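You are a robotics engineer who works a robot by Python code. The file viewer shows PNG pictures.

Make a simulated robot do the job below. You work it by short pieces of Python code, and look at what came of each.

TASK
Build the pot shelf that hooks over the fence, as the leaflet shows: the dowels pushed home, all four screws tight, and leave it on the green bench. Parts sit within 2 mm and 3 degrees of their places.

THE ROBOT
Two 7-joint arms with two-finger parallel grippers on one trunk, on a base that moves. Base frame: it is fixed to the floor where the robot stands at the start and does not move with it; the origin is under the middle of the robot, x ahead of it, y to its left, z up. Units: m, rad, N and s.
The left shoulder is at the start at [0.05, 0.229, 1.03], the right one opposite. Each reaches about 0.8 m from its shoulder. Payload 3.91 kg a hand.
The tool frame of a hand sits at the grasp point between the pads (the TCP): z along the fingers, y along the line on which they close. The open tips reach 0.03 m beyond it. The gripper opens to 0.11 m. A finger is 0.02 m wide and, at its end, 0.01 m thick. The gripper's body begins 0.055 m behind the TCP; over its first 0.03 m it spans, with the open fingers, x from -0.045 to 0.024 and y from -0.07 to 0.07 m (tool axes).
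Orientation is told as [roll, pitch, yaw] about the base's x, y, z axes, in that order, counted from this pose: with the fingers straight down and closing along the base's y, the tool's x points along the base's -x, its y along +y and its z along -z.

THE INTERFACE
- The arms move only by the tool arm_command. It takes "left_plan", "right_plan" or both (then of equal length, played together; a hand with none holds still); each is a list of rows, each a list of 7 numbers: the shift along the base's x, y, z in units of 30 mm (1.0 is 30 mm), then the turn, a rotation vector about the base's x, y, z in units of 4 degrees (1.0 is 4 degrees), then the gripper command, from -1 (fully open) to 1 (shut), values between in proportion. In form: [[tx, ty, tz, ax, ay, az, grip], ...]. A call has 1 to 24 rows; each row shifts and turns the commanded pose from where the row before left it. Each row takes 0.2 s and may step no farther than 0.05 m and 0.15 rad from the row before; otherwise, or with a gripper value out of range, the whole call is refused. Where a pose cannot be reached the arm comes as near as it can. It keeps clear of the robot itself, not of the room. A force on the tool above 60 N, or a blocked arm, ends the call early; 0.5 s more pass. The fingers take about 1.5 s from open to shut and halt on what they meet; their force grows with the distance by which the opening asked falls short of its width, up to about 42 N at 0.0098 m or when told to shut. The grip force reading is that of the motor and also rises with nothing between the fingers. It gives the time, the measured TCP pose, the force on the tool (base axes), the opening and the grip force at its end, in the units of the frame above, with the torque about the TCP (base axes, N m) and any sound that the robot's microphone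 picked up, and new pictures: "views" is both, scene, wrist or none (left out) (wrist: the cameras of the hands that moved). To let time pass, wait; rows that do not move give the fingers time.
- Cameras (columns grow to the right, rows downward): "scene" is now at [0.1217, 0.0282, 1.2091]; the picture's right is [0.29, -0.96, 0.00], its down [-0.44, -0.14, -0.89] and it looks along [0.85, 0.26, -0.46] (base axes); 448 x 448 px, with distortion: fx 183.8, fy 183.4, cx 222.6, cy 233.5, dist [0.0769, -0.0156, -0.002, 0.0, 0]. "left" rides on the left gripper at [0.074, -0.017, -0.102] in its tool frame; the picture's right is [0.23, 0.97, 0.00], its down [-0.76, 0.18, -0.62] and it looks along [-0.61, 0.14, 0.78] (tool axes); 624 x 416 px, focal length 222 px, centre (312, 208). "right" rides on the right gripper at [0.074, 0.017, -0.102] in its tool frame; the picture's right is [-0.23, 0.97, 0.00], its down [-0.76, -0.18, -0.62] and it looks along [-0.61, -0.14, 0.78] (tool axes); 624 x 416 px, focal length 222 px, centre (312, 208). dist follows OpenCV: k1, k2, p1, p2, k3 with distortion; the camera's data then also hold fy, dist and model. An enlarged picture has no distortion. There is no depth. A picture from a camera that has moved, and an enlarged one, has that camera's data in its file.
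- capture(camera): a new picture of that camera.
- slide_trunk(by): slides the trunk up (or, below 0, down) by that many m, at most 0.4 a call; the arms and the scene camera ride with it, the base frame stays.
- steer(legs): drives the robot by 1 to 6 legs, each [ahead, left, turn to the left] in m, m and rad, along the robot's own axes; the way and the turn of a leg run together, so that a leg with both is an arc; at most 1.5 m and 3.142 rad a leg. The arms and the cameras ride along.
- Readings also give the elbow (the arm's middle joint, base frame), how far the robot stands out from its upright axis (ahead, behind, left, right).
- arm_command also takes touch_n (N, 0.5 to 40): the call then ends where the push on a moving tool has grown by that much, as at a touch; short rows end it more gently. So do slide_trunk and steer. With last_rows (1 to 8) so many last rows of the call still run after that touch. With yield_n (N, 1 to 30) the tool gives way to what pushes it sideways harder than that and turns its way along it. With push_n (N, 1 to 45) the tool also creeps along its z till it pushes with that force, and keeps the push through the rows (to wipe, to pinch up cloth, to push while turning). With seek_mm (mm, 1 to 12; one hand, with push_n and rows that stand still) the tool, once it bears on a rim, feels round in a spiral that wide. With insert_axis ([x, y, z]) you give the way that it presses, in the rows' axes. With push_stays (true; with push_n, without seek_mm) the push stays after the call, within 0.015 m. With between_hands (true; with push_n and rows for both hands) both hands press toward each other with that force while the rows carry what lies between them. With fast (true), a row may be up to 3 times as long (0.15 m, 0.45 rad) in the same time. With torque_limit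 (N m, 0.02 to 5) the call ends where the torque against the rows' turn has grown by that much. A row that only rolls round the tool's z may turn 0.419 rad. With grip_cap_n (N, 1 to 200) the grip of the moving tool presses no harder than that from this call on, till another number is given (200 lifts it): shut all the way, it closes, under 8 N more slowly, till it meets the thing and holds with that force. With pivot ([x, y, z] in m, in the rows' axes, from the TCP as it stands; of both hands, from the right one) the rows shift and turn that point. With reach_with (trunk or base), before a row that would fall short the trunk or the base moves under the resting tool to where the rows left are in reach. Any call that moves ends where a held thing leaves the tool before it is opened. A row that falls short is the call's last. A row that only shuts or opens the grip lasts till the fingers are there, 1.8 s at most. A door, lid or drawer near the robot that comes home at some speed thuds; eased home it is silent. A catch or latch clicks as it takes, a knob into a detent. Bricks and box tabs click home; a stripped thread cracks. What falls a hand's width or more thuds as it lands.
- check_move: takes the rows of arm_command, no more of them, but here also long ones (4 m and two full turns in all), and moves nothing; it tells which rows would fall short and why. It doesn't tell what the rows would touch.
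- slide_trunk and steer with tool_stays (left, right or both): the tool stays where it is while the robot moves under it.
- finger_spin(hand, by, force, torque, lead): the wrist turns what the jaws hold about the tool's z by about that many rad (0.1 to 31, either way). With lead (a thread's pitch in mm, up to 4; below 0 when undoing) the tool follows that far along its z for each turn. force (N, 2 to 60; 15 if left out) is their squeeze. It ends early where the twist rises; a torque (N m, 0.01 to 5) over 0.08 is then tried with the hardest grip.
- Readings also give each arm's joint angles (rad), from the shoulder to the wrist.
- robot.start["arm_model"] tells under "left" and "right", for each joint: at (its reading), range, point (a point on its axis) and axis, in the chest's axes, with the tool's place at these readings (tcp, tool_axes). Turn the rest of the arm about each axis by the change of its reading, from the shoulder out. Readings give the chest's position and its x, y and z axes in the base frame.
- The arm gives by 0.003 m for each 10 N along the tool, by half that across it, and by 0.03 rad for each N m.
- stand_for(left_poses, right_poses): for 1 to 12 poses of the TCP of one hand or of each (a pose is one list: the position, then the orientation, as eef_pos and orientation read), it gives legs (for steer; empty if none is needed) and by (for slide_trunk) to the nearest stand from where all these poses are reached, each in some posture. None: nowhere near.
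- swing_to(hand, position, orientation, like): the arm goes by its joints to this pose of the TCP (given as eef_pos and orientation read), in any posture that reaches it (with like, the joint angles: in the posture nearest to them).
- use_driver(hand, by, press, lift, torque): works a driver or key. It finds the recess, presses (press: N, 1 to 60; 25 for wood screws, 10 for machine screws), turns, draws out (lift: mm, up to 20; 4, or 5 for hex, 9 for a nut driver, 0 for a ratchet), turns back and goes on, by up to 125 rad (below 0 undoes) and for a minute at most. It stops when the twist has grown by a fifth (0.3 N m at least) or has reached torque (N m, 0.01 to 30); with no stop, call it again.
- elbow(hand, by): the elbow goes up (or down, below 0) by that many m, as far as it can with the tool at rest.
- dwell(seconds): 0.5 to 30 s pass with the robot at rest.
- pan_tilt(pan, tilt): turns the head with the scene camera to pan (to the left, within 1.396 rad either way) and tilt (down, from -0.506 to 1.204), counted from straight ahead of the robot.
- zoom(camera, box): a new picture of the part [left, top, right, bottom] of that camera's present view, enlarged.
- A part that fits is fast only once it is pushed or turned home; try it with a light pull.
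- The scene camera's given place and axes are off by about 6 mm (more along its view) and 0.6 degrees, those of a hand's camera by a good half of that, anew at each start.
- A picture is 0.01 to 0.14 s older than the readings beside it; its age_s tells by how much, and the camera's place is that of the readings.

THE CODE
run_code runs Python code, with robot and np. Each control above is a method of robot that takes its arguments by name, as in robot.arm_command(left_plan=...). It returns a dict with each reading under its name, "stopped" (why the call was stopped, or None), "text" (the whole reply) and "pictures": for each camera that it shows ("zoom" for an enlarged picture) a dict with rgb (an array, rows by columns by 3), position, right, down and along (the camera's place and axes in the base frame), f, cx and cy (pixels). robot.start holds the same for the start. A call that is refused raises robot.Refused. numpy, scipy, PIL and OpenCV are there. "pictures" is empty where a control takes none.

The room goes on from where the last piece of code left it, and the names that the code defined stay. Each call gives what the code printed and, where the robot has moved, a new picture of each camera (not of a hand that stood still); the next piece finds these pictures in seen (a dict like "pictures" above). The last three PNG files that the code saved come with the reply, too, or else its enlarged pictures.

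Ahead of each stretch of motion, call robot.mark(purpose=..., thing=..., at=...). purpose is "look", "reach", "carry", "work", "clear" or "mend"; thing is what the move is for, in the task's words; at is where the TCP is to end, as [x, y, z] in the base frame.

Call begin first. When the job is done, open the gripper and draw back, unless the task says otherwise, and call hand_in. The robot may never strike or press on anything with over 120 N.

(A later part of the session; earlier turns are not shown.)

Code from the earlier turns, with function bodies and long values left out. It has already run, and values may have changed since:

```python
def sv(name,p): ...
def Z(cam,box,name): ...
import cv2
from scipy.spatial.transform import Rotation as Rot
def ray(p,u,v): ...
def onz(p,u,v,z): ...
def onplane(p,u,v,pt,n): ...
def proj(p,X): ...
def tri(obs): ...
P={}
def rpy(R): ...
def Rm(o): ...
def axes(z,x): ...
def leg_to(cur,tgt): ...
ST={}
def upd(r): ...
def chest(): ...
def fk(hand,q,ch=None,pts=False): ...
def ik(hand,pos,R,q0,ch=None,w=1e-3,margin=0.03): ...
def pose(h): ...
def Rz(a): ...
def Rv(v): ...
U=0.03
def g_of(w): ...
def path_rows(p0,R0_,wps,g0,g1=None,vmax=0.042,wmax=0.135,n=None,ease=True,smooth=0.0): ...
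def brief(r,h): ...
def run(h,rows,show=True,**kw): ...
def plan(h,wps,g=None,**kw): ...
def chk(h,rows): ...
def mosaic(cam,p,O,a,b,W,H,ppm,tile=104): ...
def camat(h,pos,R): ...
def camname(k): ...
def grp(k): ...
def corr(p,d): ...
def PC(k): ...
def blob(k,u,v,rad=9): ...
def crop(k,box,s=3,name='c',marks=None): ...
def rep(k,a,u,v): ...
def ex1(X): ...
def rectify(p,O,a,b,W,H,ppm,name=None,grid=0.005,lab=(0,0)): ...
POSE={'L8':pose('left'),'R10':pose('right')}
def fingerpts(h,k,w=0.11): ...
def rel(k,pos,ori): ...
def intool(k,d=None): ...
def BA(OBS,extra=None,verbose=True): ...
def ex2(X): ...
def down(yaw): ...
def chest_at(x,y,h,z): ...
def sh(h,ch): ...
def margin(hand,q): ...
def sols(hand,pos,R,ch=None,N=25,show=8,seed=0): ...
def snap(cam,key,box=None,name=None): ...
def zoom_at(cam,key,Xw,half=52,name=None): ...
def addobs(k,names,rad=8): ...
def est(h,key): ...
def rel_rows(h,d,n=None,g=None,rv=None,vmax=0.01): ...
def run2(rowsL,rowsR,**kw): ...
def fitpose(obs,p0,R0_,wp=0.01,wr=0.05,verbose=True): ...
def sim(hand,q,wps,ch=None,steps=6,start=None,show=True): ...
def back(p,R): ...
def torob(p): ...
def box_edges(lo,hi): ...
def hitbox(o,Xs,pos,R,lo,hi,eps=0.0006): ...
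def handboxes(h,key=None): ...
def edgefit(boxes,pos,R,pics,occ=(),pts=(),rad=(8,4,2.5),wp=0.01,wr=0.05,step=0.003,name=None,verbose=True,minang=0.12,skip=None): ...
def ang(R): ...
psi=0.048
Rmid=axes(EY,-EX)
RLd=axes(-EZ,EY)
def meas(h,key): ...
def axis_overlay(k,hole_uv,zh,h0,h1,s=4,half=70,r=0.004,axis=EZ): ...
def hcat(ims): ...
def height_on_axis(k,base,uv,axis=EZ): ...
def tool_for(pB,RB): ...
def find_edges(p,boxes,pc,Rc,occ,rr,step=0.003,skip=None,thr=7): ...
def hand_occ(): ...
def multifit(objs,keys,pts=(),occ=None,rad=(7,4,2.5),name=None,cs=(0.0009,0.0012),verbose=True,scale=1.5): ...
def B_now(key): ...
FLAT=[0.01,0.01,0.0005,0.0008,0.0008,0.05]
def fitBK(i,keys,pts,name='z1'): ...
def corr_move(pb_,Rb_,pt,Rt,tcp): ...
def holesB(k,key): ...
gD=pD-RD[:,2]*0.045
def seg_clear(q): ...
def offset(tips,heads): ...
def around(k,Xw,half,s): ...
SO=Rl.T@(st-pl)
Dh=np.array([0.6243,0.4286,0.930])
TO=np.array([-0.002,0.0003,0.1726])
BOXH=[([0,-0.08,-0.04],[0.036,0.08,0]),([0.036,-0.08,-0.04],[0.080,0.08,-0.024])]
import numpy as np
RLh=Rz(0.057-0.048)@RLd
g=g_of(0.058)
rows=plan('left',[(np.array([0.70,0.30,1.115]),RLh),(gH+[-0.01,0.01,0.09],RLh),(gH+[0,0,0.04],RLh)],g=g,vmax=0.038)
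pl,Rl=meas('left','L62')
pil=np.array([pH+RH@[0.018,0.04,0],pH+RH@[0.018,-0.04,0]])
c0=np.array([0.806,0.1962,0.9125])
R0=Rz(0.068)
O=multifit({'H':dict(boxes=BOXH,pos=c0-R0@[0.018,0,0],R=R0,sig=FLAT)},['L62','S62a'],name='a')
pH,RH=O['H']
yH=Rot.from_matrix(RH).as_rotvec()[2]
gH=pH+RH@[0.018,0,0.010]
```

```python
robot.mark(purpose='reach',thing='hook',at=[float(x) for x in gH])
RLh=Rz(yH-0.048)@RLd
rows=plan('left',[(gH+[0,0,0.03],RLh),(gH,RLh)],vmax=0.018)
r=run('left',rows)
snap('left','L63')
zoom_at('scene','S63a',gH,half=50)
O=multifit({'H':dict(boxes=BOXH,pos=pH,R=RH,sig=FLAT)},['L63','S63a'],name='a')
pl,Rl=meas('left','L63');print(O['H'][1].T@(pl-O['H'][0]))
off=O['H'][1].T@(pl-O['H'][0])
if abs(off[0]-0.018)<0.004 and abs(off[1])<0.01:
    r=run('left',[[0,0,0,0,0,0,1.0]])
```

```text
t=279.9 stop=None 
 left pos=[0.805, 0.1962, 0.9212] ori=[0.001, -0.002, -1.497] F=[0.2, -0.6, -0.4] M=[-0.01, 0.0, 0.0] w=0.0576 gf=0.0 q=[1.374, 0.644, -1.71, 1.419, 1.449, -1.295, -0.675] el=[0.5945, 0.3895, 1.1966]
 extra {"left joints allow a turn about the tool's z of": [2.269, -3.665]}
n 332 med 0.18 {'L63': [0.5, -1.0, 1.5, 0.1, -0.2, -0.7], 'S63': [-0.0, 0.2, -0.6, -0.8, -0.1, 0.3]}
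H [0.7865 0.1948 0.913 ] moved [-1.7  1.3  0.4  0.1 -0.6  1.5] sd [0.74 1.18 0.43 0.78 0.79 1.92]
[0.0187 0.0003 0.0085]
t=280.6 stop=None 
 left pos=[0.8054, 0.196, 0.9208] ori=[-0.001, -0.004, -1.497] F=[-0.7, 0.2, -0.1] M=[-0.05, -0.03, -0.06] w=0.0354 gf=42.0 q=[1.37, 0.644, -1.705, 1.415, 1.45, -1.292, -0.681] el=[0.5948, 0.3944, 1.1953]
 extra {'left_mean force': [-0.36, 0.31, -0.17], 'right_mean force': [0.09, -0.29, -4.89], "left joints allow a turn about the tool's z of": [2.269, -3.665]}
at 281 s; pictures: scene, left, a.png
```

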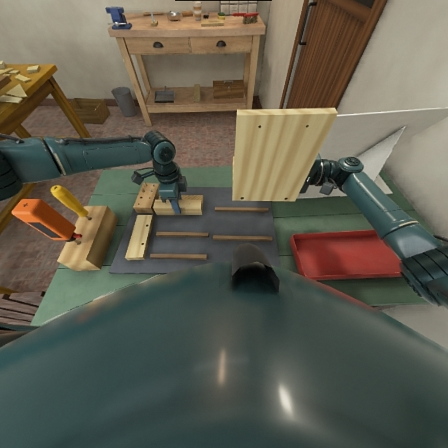

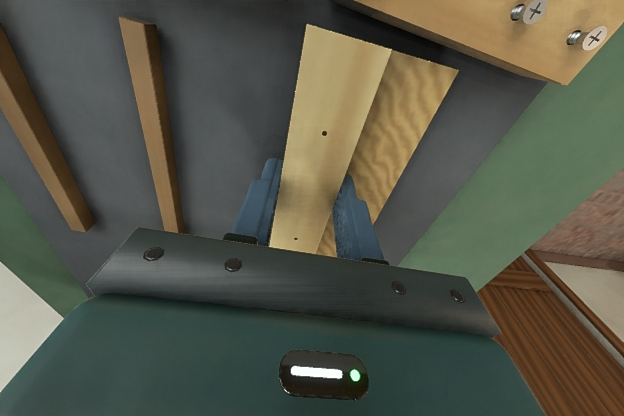

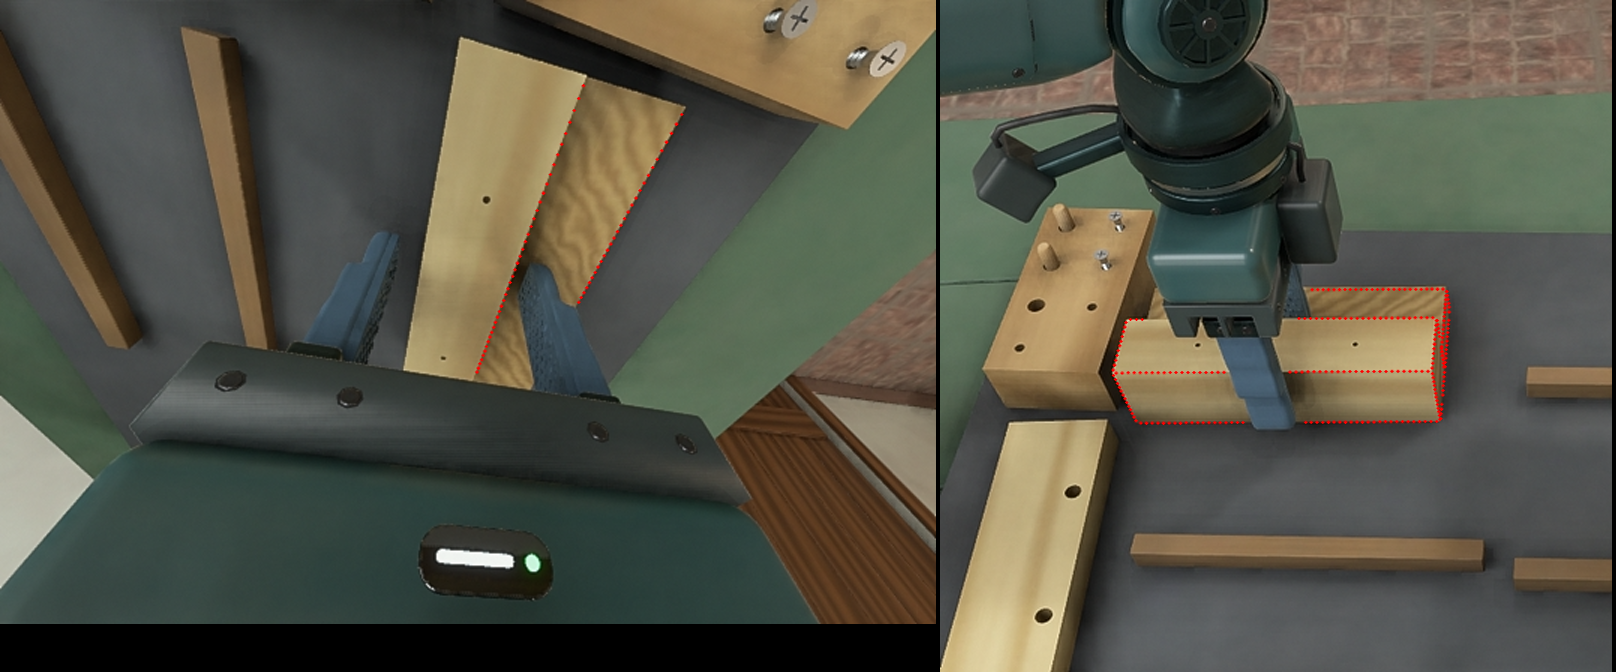

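```python
tH=np.array([0.623,-0.02,0.9215])
robot.mark(purpose='carry',thing='hook',at=[float(x) for x in tH])
p,R=pose('left')
wL=[(p+[0,0,0.034],RLh),(np.array([0.665,0.165,0.958]),RLd),(np.array([0.623,0.09,0.956]),RLd),(np.array([0.623,-0.005,0.945]),RLd),(tH+[0,0,0.010],RLd)]
rows=plan('left',wL,vmax=0.03);print(len(rows))
r=run('left',rows)
snap('left','L64');snap('scene','S64')
zoom_at('scene','S64a',tH+[0.03,0,0],half=60,name='a')
```

```text
14
t=283.8 stop=None 
 left pos=[0.6239, -0.0185, 0.9312] ori=[0.001, -0.002, -1.522] F=[-0.3, 0.7, -2.1] M=[-0.01, 0.06, 0.0] w=0.0355 gf=41.8 q=[1.323, 0.241, -1.738, 1.854, 1.271, -1.424, 0.15] el=[0.6364, 0.2745, 1.1691]
 extra {"left joints allow a turn about the tool's z of": [3.142, -3.142]}
at 284 s; pictures: scene, left, a.png
```

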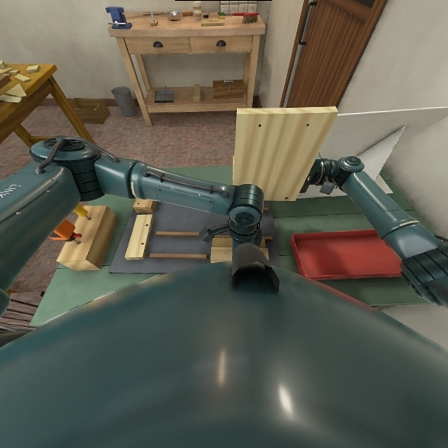

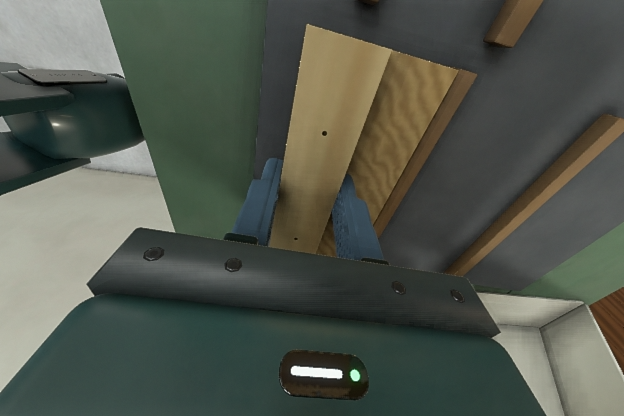

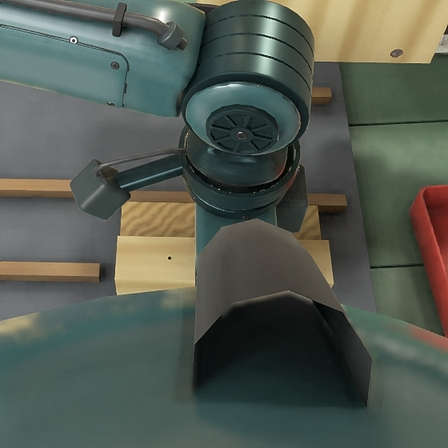

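```python
c=PC('L64')
print('batten far edge',onz(c,476,73,0.8836),onz(c,379,237,0.8836),'lip end',onz(c,457,69,0.8985),onz(c,373,222,0.8985))
bx=onz(c,476,73,0.8836)[0]-0.012-onz(c,457,69,0.8985)[0];print('gap',bx)
if bx>0.003:
    r=run('left',rel_rows('left',[0,0,-0.013],n=5),touch_n=4)
```

```text
batten far edge [0.7021 0.0661 0.8836] [ 0.71   -0.0736  0.8836] lip end [0.6817 0.0642 0.8985] [ 0.6868 -0.0458  0.8985]
gap 0.008433989048457824
t=285.5 stop=stopped in row 5 (left hand): the force on the tool changed by as much as was asked; the commanded pose now lies on the row's line, as far along as the tool got 
 left pos=[0.6244, -0.0201, 0.9223] ori=[0.001, -0.004, -1.522] F=[-1.4, 0.3, -1.3] M=[-0.04, 0.1, -0.03] w=0.0355 gf=42.1 q=[1.306, 0.237, -1.751, 1.84, 1.251, -1.41, 0.147] el=[0.6315, 0.2781, 1.1662]
 extra {"left joints allow a turn about the tool's z of": [3.142, -3.142], 'stopped in row 5 (left hand)': "the force on the tool changed by as much as was asked; the commanded pose now lies on the row's line, as far along as the tool got"}
at 285 s; pictures: scene, left
```

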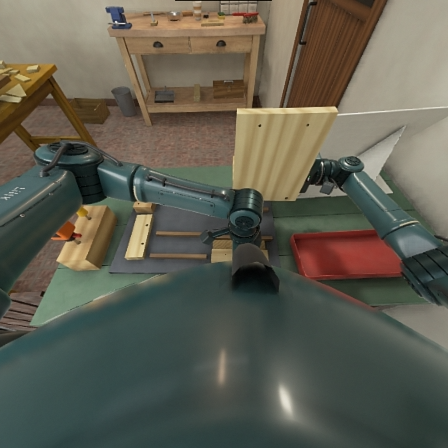

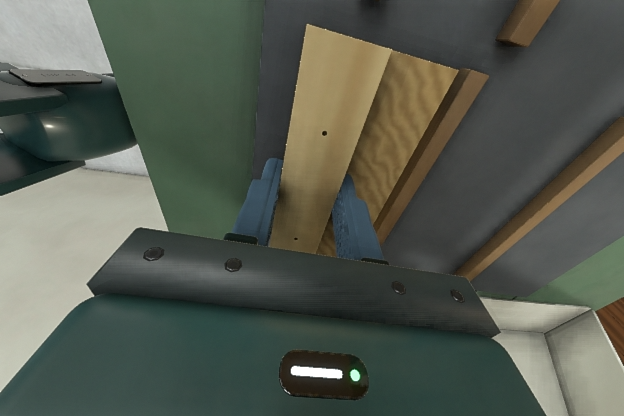

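```python
robot.mark(purpose='clear',thing='hook',at=[0.624,-0.02,0.99])
g=g_of(0.062)
r=run('left',[[0,0,0,0,0,0,g]],show=False)
p,R=pose('left')
r=run('left',plan('left',[(p+[0,0,0.065],RLd)],g=g,vmax=0.03))
snap('left','L65');zoom_at('scene','S65a',tH+[0.03,0,0],half=60)
O=multifit({'H':dict(boxes=BOXH,pos=np.array([0.6062,-0.021,0.9125]),R=Rz(0.048),sig=FLAT)},['L65'],name='a')
print(Rot.from_matrix(O['H'][1]).as_rotvec())
print(Dh,gD,TO,SO)
```

```text
t=287.5 stop=None 
 left pos=[0.6248, -0.0181, 0.9863] ori=[0.004, 0.003, -1.523] F=[0.4, 0.2, 0.1] M=[-0.01, -0.02, -0.01] w=0.0623 gf=0.1 q=[1.407, 0.251, -1.642, 1.908, 1.381, -1.522, 0.162] el=[0.6376, 0.2812, 1.1973]
 extra {"left joints allow a turn about the tool's z of": [3.142, -2.967]}
n 129 med 0.18 {'L65': [0.0, -0.6, 0.8, 0.3, -0.4, -0.3]}
H [ 0.6051 -0.0188  0.9128] moved [-1.1  2.2  0.3  0.  -0.3 -2. ] sd [0.95 1.2  0.47 0.8  0.79 2.44]
[-0.     -0.0003  0.046 ]
[0.6243 0.4286 0.93  ] [0.6262 0.4269 1.0414] [-0.002   0.0003  0.1726] [-0.0015  0.0009  0.2061]
at 287 s; pictures: scene, left, a.png
```

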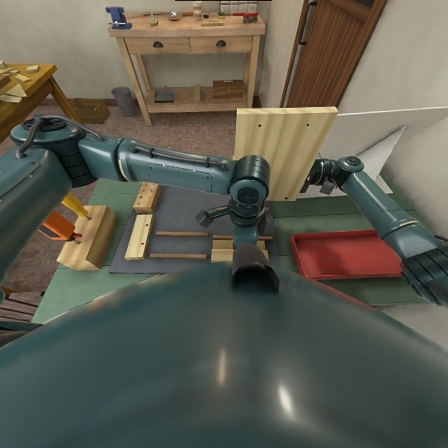

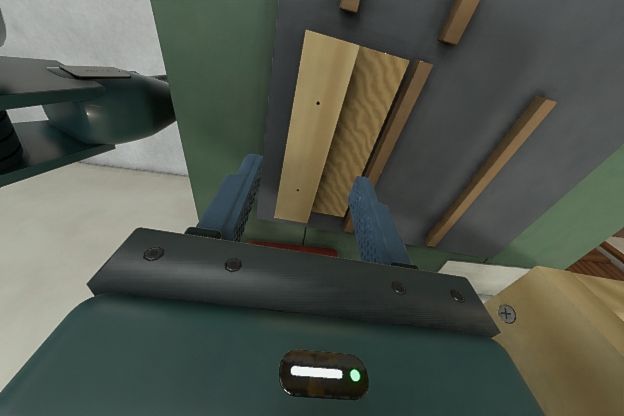

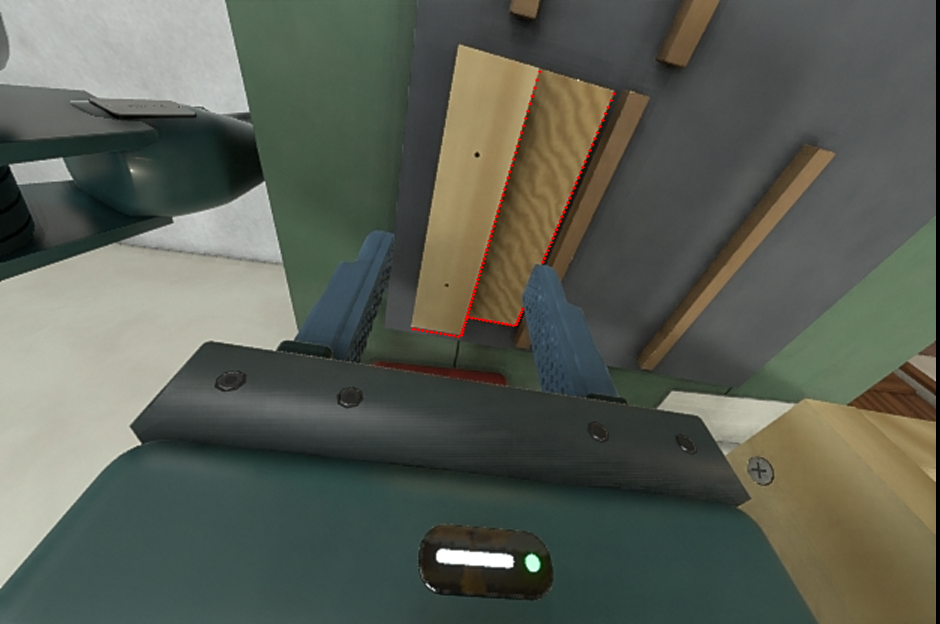

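```python
pH,RH=O['H'];yH=Rot.from_matrix(RH).as_rotvec()[2];RH=Rz(yH);pH=np.array([pH[0],pH[1],0.9125])
print([onz(PC('L65'),*blob('L65',*uv,rad=4),0.9125) for uv in [(318,103),(297,190)]],pH+RH@[0.018,0.04,0],pH+RH@[0.018,-0.04,0])
RBf=RH@np.diag([-1,1,-1.]);pBf=pH+RH@[0.191,0,0.018]
tf,Rf=tool_for(pBf,RBf);print(tf,Rf.round(3))
th_=tf+RH@[0.04,0,0.018]
Rq2=Rv(np.array([-np.sin(psi),np.cos(psi),0])*(-np.pi/4))@Rmid
wR=[(np.array([0.828,-0.08,1.04]),Rq2),(th_,Rf)]
q=sim('right',np.array(ST['right_joint angles']),wR+[(tf,Rf)]);print(seg_clear(q))
rowsR=plan('right',wR,vmax=0.03,wmax=0.11);chk('right',rowsR)
rowsL=plan('left',[(np.array([0.622,0.12,1.06]),RLd),(np.array([0.6235,0.30,1.135]),RLd),(np.array([0.6235,0.429,1.136]),RLd)],vmax=0.04)
print(len(rowsL),len(rowsR))
```

```text
[array([0.6215, 0.0214, 0.9125]), array([ 0.625 , -0.0576,  0.9125])] [0.6212 0.022  0.9125] [ 0.6249 -0.0579  0.9125]
[ 0.7973 -0.0439  1.0078] [[-0.001 -0.999 -0.042]
 [-0.012 -0.042  0.999]
 [-1.     0.002 -0.012]]
[ 0.828 -0.08   1.04 ] [ 0.77  0.36 -0.6   1.03  2.21 -1.36 -0.76] m 0.56 err 0.0 el [ 0.543 -0.334  1.048]
[ 0.837 -0.042  1.026] [ 0.77  0.24 -0.54  0.95  2.09 -1.36 -1.56] m 0.64 err 0.0 el [ 0.552 -0.298  1.043]
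[ 0.797 -0.044  1.008] [ 0.63  0.31 -0.54  1.16  2.08 -1.3  -1.53] m 0.65 err 0.0 el [ 0.517 -0.317  1.016]
0.11075336248475523
every row is in reach
14 16
at 287 s; pictures: scene
```

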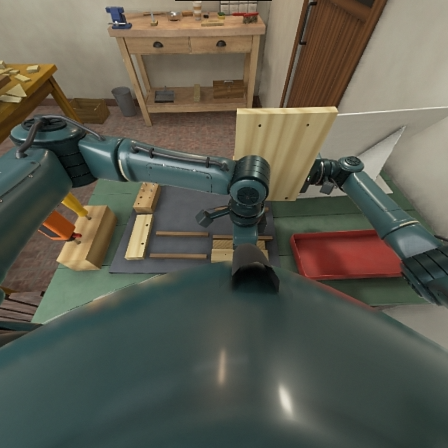

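```python
robot.mark(purpose='reach',thing='electric driver',at=[0.6235,0.429,1.136])
hold=[[0,0,0,0,0,0,1.0]]*7
r=run2(rowsL,hold+rowsR)
snap('left','L66');snap('scene','S66');snap('right','R66')
zoom_at('scene','S66a',np.array([0.6243,0.4286,1.03]),half=45)
zoom_at('left','L66a',np.array([0.6243,0.4286,1.086]),half=70)
sv('a',hcat([P['L66a']['rgb'],P['S66a']['rgb'][:416]]))
```

```text
t=292.4 stop=None 
 left pos=[0.6225, 0.428, 1.1392] ori=[-0.006, 0.0, -1.525] F=[-0.8, -0.1, 0.0] M=[-0.03, -0.01, -0.02] w=0.0623 gf=0.0 q=[1.6, 1.6, -1.332, 2.028, 1.693, -1.815, -1.063] el=[0.3557, 0.5382, 1.2533]
 right pos=[0.8378, -0.0423, 1.0275] ori=[0.23, -1.558, 1.382] F=[-0.3, -0.4, -4.5] M=[-0.18, -0.25, -0.01] w=0.0176 gf=41.6 q=[0.766, 0.227, -0.513, 0.948, 2.056, -1.374, -1.548] el=[0.5512, -0.2955, 1.0438]
 extra {"left joints allow a turn about the tool's z of": [1.92, -4.014], "right joints allow a turn about the tool's z of": [4.712, -1.396]}
at 292 s; pictures: scene, right, left, a.png
```

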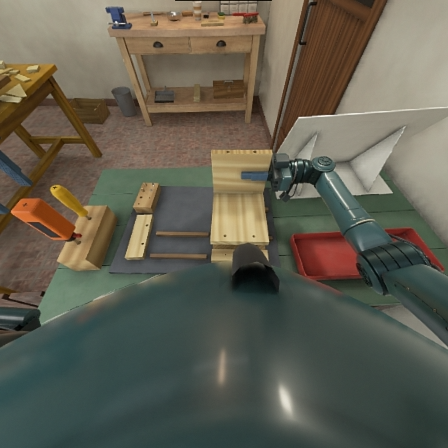

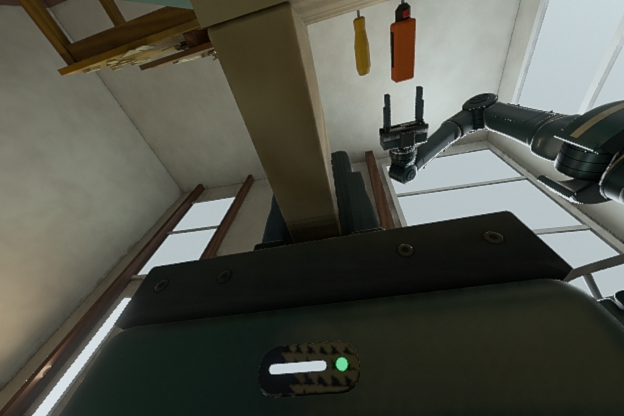

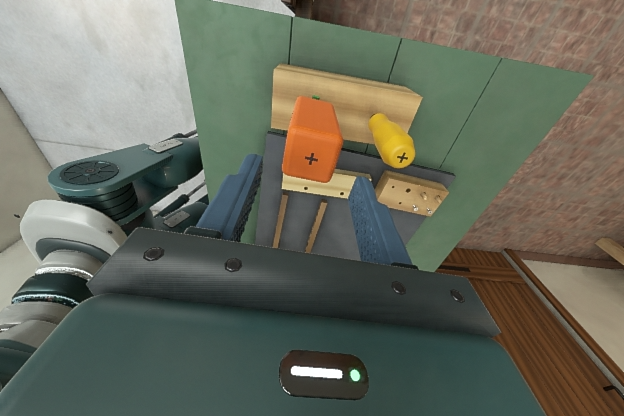

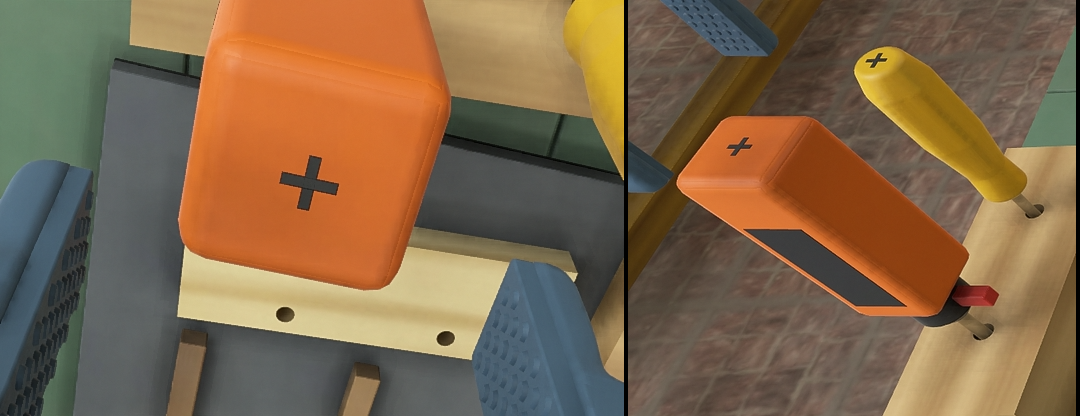

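```python
Dt,e=tri([(PC('L66a'),309,183),(PC('S66a'),112,147)]);print(Dt,e,onz(PC('L66a'),309,183,1.086))
pl,Rl=meas('left','L66');print(pl)
ax=(Dt-np.array([0.6243,0.4290,0.93]));ax/=np.linalg.norm(ax);print(ax)
```

```text
[0.6229 0.4322 1.0853] [0.0006, 0.0006] [0.6223 0.4328 1.086 ]
[0.622  0.428  1.1379]
[-0.0088  0.0208  0.9997]
at 292 s; pictures: none, as the robot has not moved
```

```python
zoom_at('scene','S66b',np.array([0.6243,0.4286,0.945]),half=14)
zoom_at('right','R66b',np.array([0.6243,0.4286,1.0]),half=75)
im=P['S66b']['rgb'].copy();c=PC('S66b')
for z in (0.93,0.94,0.95):
    u,v=proj(c,np.array([0.6243,0.429,z]))[0];cv2.circle(im,(int(u),int(v)),2,(0,255,255),-1)
sv('a',hcat([im[:416],P['R66b']['rgb']]))
```

```text
at 292 s; pictures: a.png
```

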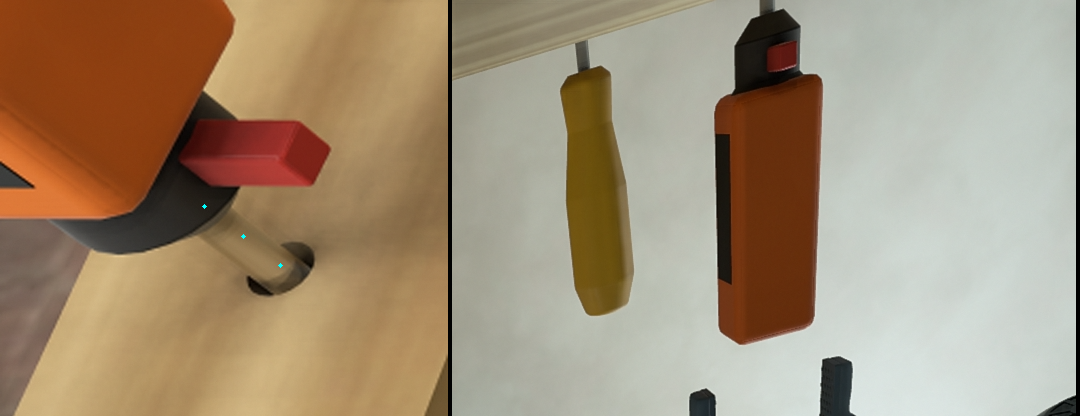

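```python
gD=np.array([0.6238,0.4313,1.041]);RLg=Rv(np.array([-0.014,0,0]))@RLd
robot.mark(purpose='reach',thing='electric driver',at=[float(x) for x in gD])
r=run('left',plan('left',[(gD+[0,0.001,0.07],RLg),(gD,RLg)],vmax=0.028))
r=run('left',[[0,0,0,0,0,0,1.0]])
robot.mark(purpose='carry',thing='electric driver to the third screw',at=[0.865,0.303,1.095])
p,R=pose('left')
r=run('left',rel_rows('left',R@[0,0,-0.08],n=4))
snap('left','L67');snap('scene','S67')
pl,Rl=meas('left','L67');tip=pl+Rl@[0,0,0.175]
zoom_at('left','L67a',tip,half=35);zoom_at('scene','S67a',tip,half=22)
sv('a',hcat([P['L67a']['rgb'],P['S67a']['rgb'][:416]]))
```

```text
t=293.7 stop=None 
 left pos=[0.6244, 0.43, 1.0401] ori=[0.007, -0.008, -1.523] F=[-0.8, 0.4, -0.2] M=[0.0, 0.02, -0.05] w=0.0623 gf=0.1 q=[1.408, 1.637, -1.478, 2.049, 1.553, -1.496, -1.093] el=[0.3391, 0.539, 1.2497]
 extra {"left joints allow a turn about the tool's z of": [1.92, -4.014]}
t=294.9 stop=None 
 left pos=[0.6245, 0.4299, 1.0397] ori=[0.0, -0.007, -1.522] F=[0.0, -0.3, 0.5] M=[0.03, 0.0, -0.02] w=0.0419 gf=41.7 q=[1.407, 1.634, -1.478, 2.046, 1.557, -1.499, -1.093] el=[0.3434, 0.5375, 1.2504]
 extra {'left_mean force': [0.02, 0.14, 0.01], 'right_mean force': [-0.26, 0.03, -4.63], "left joints allow a turn about the tool's z of": [1.92, -4.014]}
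t=296.3 stop=None 
 left pos=[0.6259, 0.4313, 1.1196] ori=[0.0, -0.007, -1.522] F=[0.0, -0.5, -4.0] M=[0.0, -0.01, 0.0] w=0.0419 gf=42.7 q=[1.508, 1.618, -1.306, 2.026, 1.67, -1.745, -1.087] el=[0.3486, 0.5376, 1.2549]
 extra {"left joints allow a turn about the tool's z of": [1.92, -4.014]}
at 296 s; pictures: scene, right, left, a.png
```

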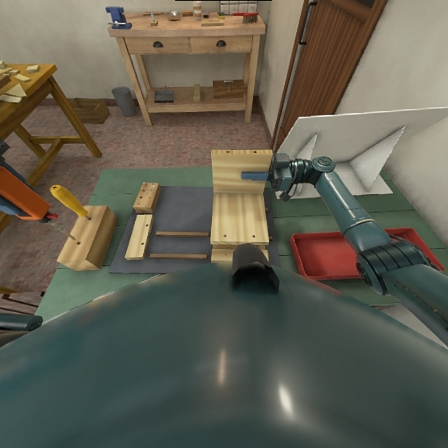

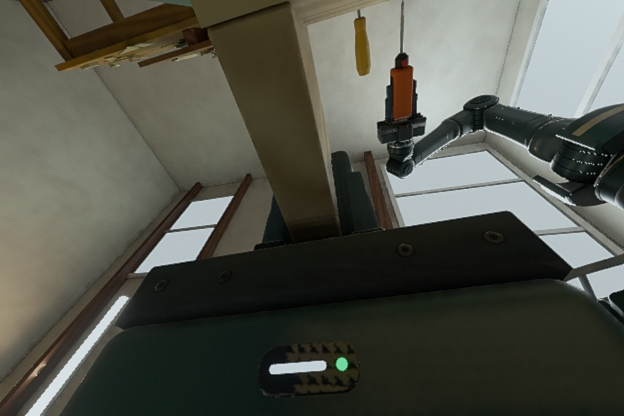

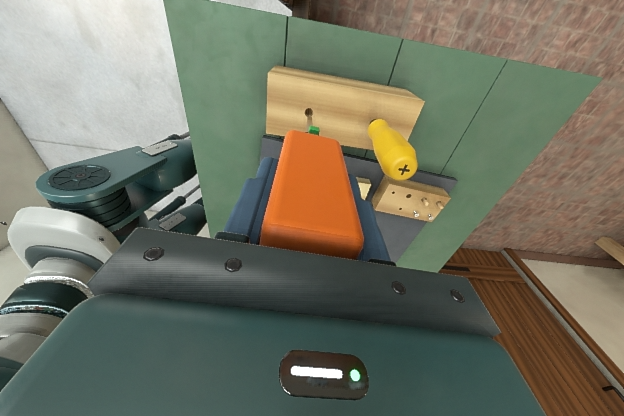

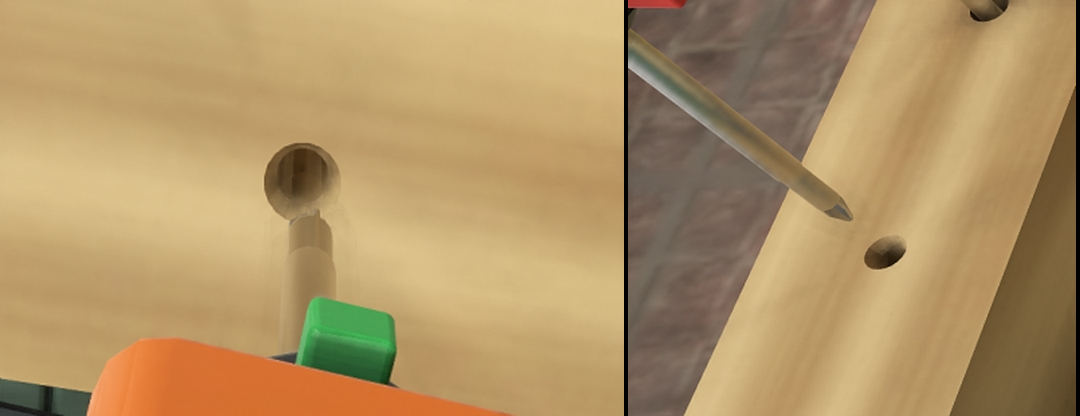

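```python
tp,e=tri([(PC('L67a'),312,209),(PC('S67a'),224,219)]);TO=Rl.T@(tp-pl);print(tp,e,TO)
s3=onz(PC('L63'),533,11,0.9115);s4=onz(PC('L63'),593,39,0.9115);print(s3,s4)
zoom_at('scene','S67b',np.array([0.877,0.304,0.9115]),half=14,name='a')
zoom_at('left','L67b',np.array([0.877,0.304,0.9115]),half=25,name='b')
```

```text
[0.6257 0.4296 0.9444] [0.0001, 0.0001] [-0.0001 -0.0002  0.1745]
[0.8631 0.3045 0.9115] [0.894  0.3052 0.9115]
at 296 s; pictures: a.png, b.png
```

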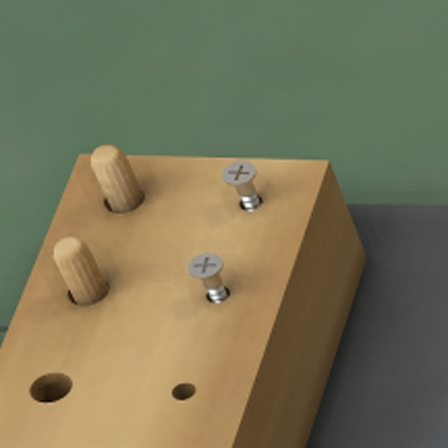

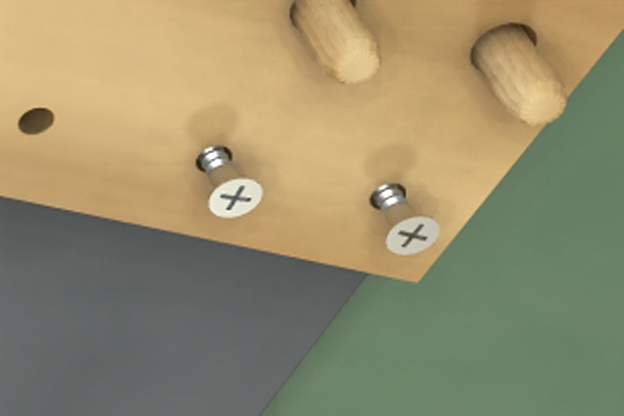

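```python
def dirang(k,a,b,z):
    A=onz(PC(k),*a,z);B=onz(PC(k),*b,z);return np.degrees(np.arctan2(B[1]-A[1],B[0]-A[0]))%90
print('s3',dirang('L67b',(221,203),(250,192),0.9115),dirang('L67b',(231,186),(240,210),0.9115))
print('s4',dirang('L67b',(398,241),(428,230),0.9115),dirang('L67b',(407,224),(418,247),0.9115))
s3,e=tri([(PC('L67b'),235.5,198),(PC('S67b'),205.5,265)]);s4,e2=tri([(PC('L67b'),413,235.5),(PC('S67b'),239.5,173)]);print(s3,e,s4,e2)
zoom_at('scene','S67c',tp+[0,0,0.003],half=6);zoom_at('left','L67c',tp+[0,0,0.003],half=9)
sv('a',hcat([P['L67c']['rgb'],P['S67c']['rgb'][:416]]))
print([k for k in P if k[1:3] in ('56','57','58','55','54','53')])
```

```text
s3 46.41750892523159 45.889920160432766
s4 46.3766259453377 50.56613062561462
[0.8635 0.3036 0.9126] [0.0002, 0.0002] [0.8935 0.3043 0.9126] [0.0003, 0.0003]
['L53', 'L53a', 'R53a', 'R53', 'S53a', 'L54', 'L54a', 'S54a', 'L55', 'L56', 'L56a', 'S56a', 'L57', 'L57a', 'L58', 'L58a']
at 296 s; pictures: a.png
```

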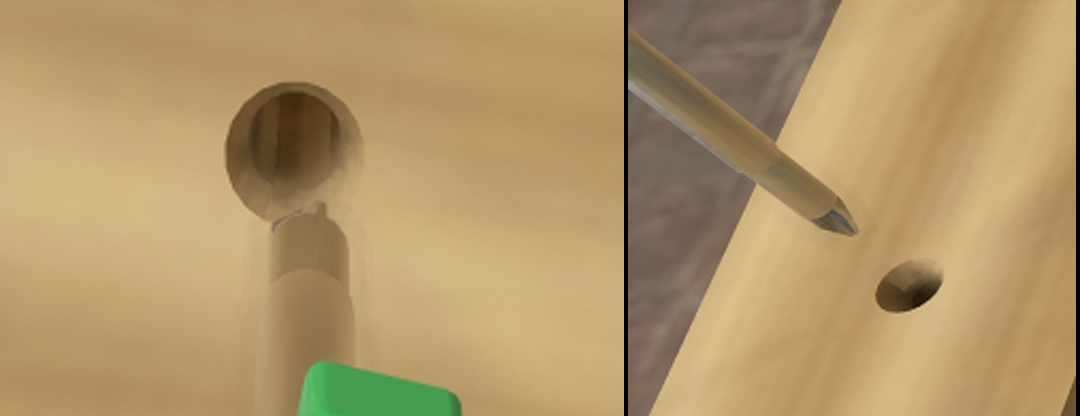

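```python
for g_ in ('L53','L54','L56','L57','L58','L59'):
    if g_ in POSE: print(g_,POSE[g_][0],np.degrees(Rot.from_matrix(POSE[g_][1]@RLd.T).as_rotvec()))
sv('a',np.vstack([hcat([P['L53a']['rgb'],P['L57a']['rgb']]),hcat([P['L58a']['rgb'],P['L59a']['rgb']])]))
```

```text
L53 [0.8344 0.3049 1.1226] [-0.0004  0.3144 38.2621]
L54 [0.6696 0.1088 1.241 ] [ 0.1323 -0.3374  0.4464]
L56 [0.6695 0.1094 1.2015] [-0.1431 -0.5244  0.8485]
L57 [0.6695 0.1084 1.1996] [-0.1812 -0.8143  1.3077]
L58 [0.6696 0.1079 1.1994] [-0.0798 -0.5788  1.4213]
L59 [0.625  0.4342 1.1089] [ 0.1227 -0.1662 -0.0118]
at 296 s; pictures: a.png
```

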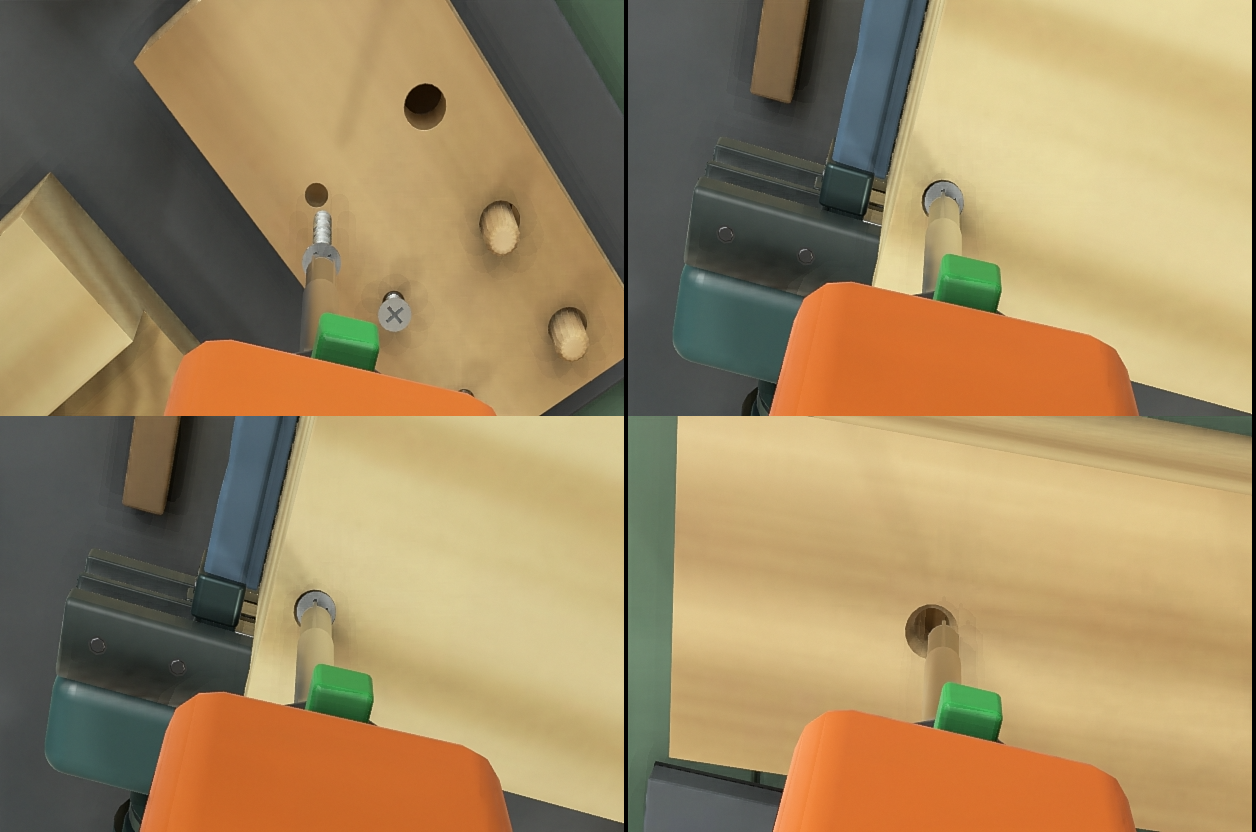

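```python
a1=crop('L58a',(285,160,345,220),8,None);a2=crop('L67c',(251,170,371,290),4,None);a3=crop('S67c',(170,175,250,255),6,None)
sv('a',hcat([a1,a2,a3]))
```

```text
at 296 s; pictures: a.png
```

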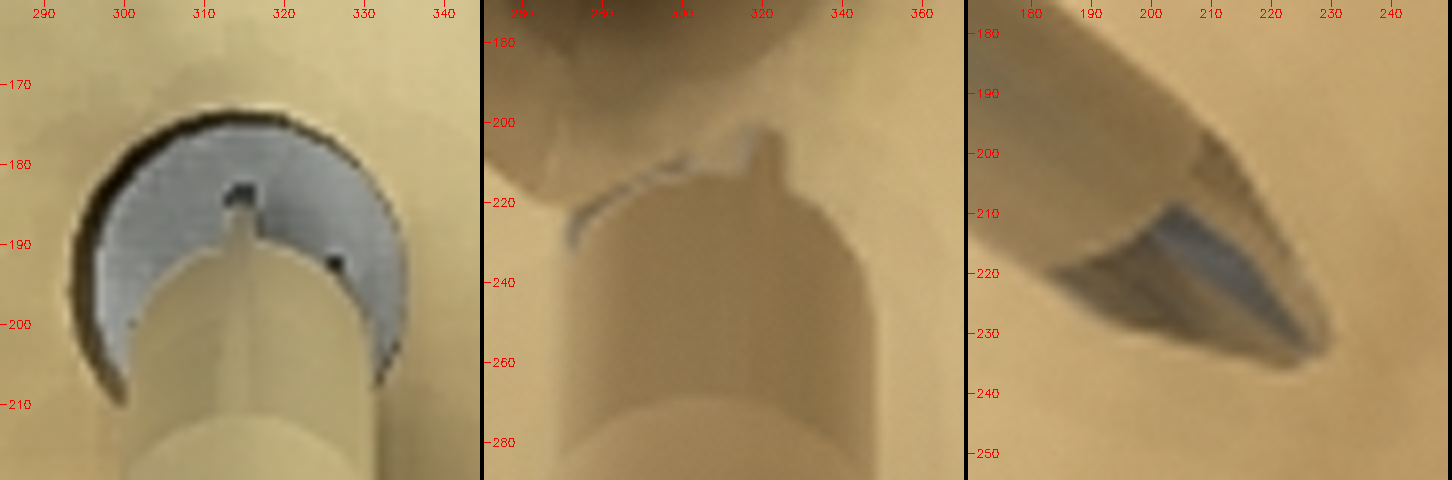

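```python
R3=Rz(np.radians(45))@RLd
t3=s3+[0,0,0.006]-R3@TO
robot.mark(purpose='reach',thing='third screw',at=[float(x) for x in t3])
Rm1=Rz(np.radians(12))@RLd
wL=[(np.array([0.665,0.36,1.135]),Rm1),(t3+[-0.02,0.005,0.035],R3),(t3+[0,0,0.012],R3),(t3,R3)]
q=sim('left',np.array(ST['left_joint angles']),wL)
r=run('left',plan('left',wL,vmax=0.032))
zoom_at('left','L68a',s3+[0,0,0.003],half=18);zoom_at('scene','S68a',s3+[0,0,0.003],half=9)
sv('a',hcat([P['L68a']['rgb'],P['S68a']['rgb'][:416]]))
```

```text
[0.665 0.36  1.135] [ 1.55  1.37 -1.29  2.01  1.68 -1.81 -0.64] m 0.2 err 0.0 el [0.425 0.526 1.252]
[0.844 0.309 1.128] [ 1.59  0.78 -1.36  1.26  1.51 -1.78 -0.25] m 0.2 err 0.0 el [0.575 0.428 1.256]
[0.864 0.304 1.105] [ 1.56  0.72 -1.38  1.15  1.48 -1.73 -0.29] m 0.23 err 0.0 el [0.587 0.413 1.248]
[0.864 0.304 1.093] [ 1.53  0.72 -1.38  1.16  1.48 -1.71 -0.29] m 0.28 err 0.0 el [0.587 0.414 1.243]
t=298.9 stop=None 
 left pos=[0.8625, 0.3042, 1.0882] ori=[-0.001, -0.01, -0.744] F=[-0.8, 0.0, -2.8] M=[-0.02, -0.02, 0.0] w=0.0419 gf=42.1 q=[1.503, 0.737, -1.354, 1.185, 1.461, -1.702, -0.288] el=[0.5856, 0.4167, 1.2367]
 extra {"left joints allow a turn about the tool's z of": [2.618, -3.316]}
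at 299 s; pictures: scene, left, a.png
```

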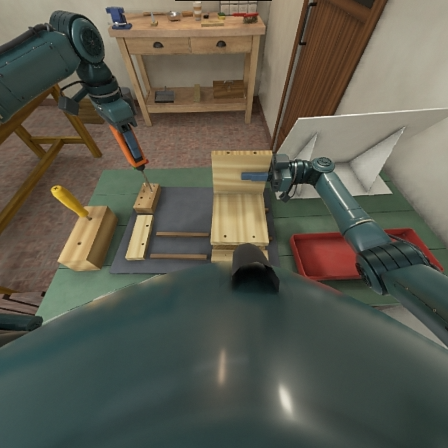

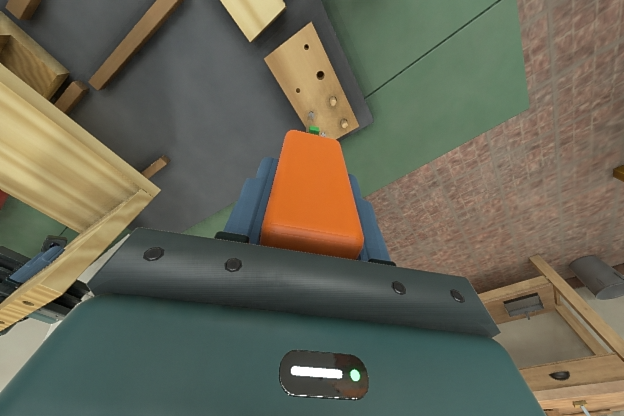

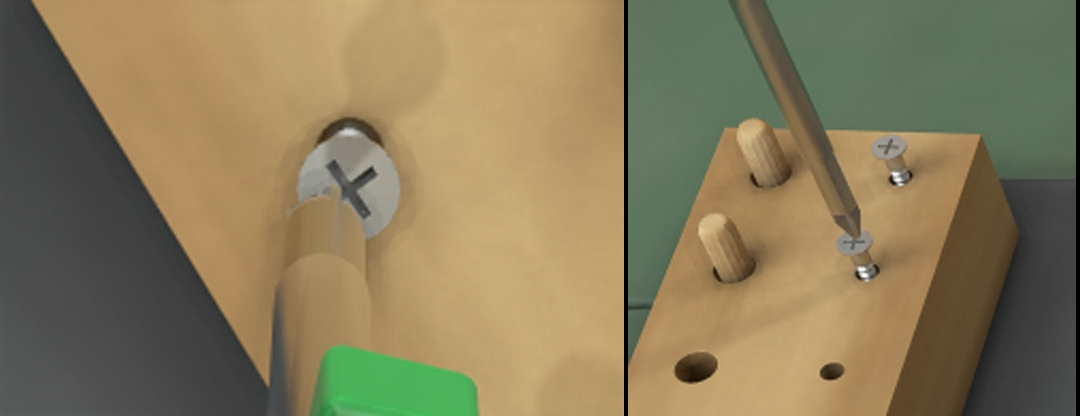

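```python
def topview(k,c,half=0.006,n=240):
    g_=np.linspace(half,-half,n);Xg,Yg=np.meshgrid(g_,g_,indexing='ij')
    W=np.stack([c[0]+Xg,c[1]+Yg,np.full_like(Xg,c[2])],-1).reshape(-1,3)
    uv=proj(PC(k),W).reshape(n,n,2).astype(np.float32)
    return cv2.remap(P[k]['rgb'],uv[...,0],uv[...,1],cv2.INTER_CUBIC)
sv('a',np.vstack([hcat([topview(k,s3) for k in ('L63','L67b','S67b','L68a','S68a')]),hcat([topview(k,s4) for k in ('L63','L67b','S67b','L68a','S68a')])]))
d,a,b=offset([('L68a',326,188),('S68a',227.5,237)],[('L68a',349,189),('S68a',226,243.5)])
```

```text
tip [0.8642 0.304  0.9124] [0.0008, 0.0008] target [0.8655 0.3054 0.9095] [0.0003, 0.0003] target-tip mm [ 1.32  1.35 -2.88]
at 299 s; pictures: a.png
```

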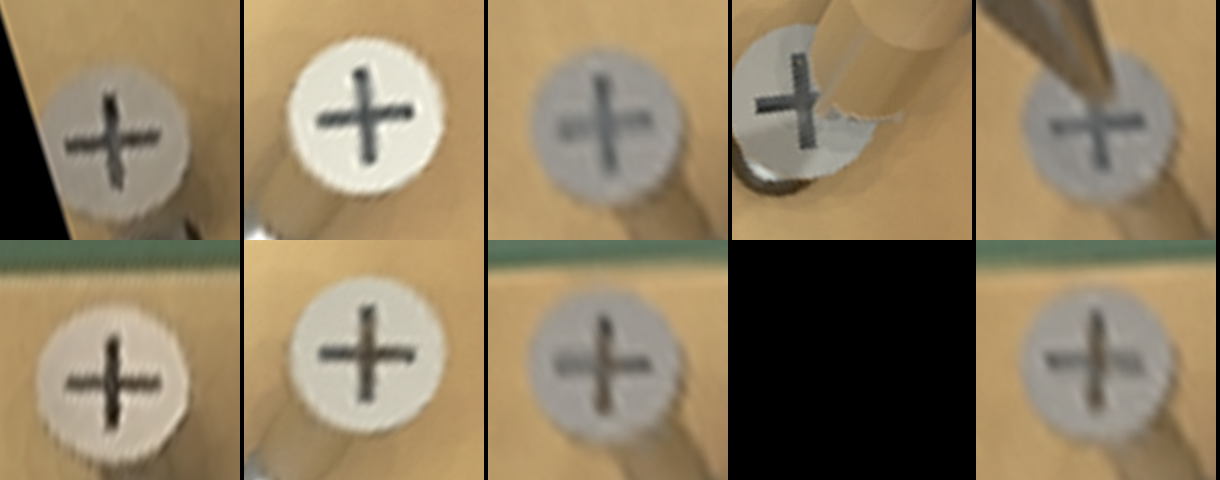

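```python
def same_px(k0,uv,k1):
    a=P[k0];b=P[k1]
    Ca=np.stack([a['right'],a['down'],a['along']],1);Cb=np.stack([b['right'],b['down'],b['along']],1)
    o,dv=ray(a,*uv)
    return dv
def tip_px(k,T=None):
    T=TO if T is None else T
    pe,Re=est('left',k);return proj(P[k],pe+Re@TOe)[0]
pe,Re=est('left','L67');
o,dv=ray(P['L67c'],312,211);tt=o+dv*((tp-o)@dv)/(dv@dv)
print(P['L67c']['position'],P['L67']['position'],P['L68a']['right'],P['L67c']['right'],P['L67']['right'],{k:P['L67c'][k] for k in P['L67c'] if k not in('rgb',)})
```

```text
[0.6046 0.5051 1.2191] [0.6046 0.5051 1.2191] [ 0.4903  0.8716 -0.0005] [ 0.9624  0.2715 -0.0013] [ 0.9624  0.2715 -0.0013] {'position': array([0.6046, 0.5051, 1.2191]), 'right': array([ 0.9624,  0.2715, -0.0013]), 'down': array([ 0.2112, -0.7456,  0.632 ]), 'along': array([ 0.1706, -0.6085, -0.7749]), 'f': 3552.2, 'cx': 344.0, 'cy': 1680.0, 'age_s': 0.09}
at 299 s; pictures: none, as the robot has not moved
```

```python
TN=np.array([(312-344)/3552.2,(211-1680)/3552.2])
def tip_px(k,N=None):
    N=TN if N is None else N
    p=P[k];return (p['cx']+p['f']*N[0],p['cy']+p['f']*N[1])
print(tip_px('L68a'))
d,a,b=offset([('L68a',*tip_px('L68a')),('S68a',227.5,237)],[('L68a',349,189),('S68a',226,243.5)])
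robot.mark(purpose='mend',thing='bit turned to the third screw\'s cross',at=[0.8638,0.3055,1.091])
r=run('left',rel_rows('left',[d[0],d[1],0.002],n=4,rv=[0,0,np.radians(-39)])) if False else None
p,R=pose('left');R3=Rz(np.radians(6))@RLd
dd=np.array([d[0],d[1],0.002])+R@TO-R3@TO
print(dd)
rows=rel_rows('left',dd,n=6,rv=Rot.from_matrix(R3@R.T).as_rotvec())
rows[0][2]+=0.002/U;rows[-1][2]-=0.001/U
r=run('left',rows)
zoom_at('left','L69a',s3+[0,0,0.003],half=18);zoom_at('scene','S69a',s3+[0,0,0.003],half=9)
sv('a',hcat([P['L69a']['rgb'],P['S69a']['rgb'][:416]]));print(tip_px('L69a'))
```

```text
(np.float64(328.0), np.float64(195.0))
tip [0.8646 0.304  0.9122] [0.0006, 0.0006] target [0.8655 0.3054 0.9095] [0.0003, 0.0003] target-tip mm [ 0.93  1.35 -2.7 ]
[ 0.0022 -0.      0.002 ]
t=300.6 stop=None 
 left pos=[0.863, 0.304, 1.0947] ori=[0.003, 0.004, -1.411] F=[-0.4, -0.3, -2.8] M=[0.03, 0.02, -0.03] w=0.0419 gf=42.0 q=[1.548, 0.724, -1.396, 1.162, 1.487, -1.709, -0.962] el=[0.5863, 0.4133, 1.2473]
 extra {"left joints allow a turn about the tool's z of": [1.92, -4.014]}
(np.float64(328.0), np.float64(211.0))
at 301 s; pictures: scene, left, a.png
```

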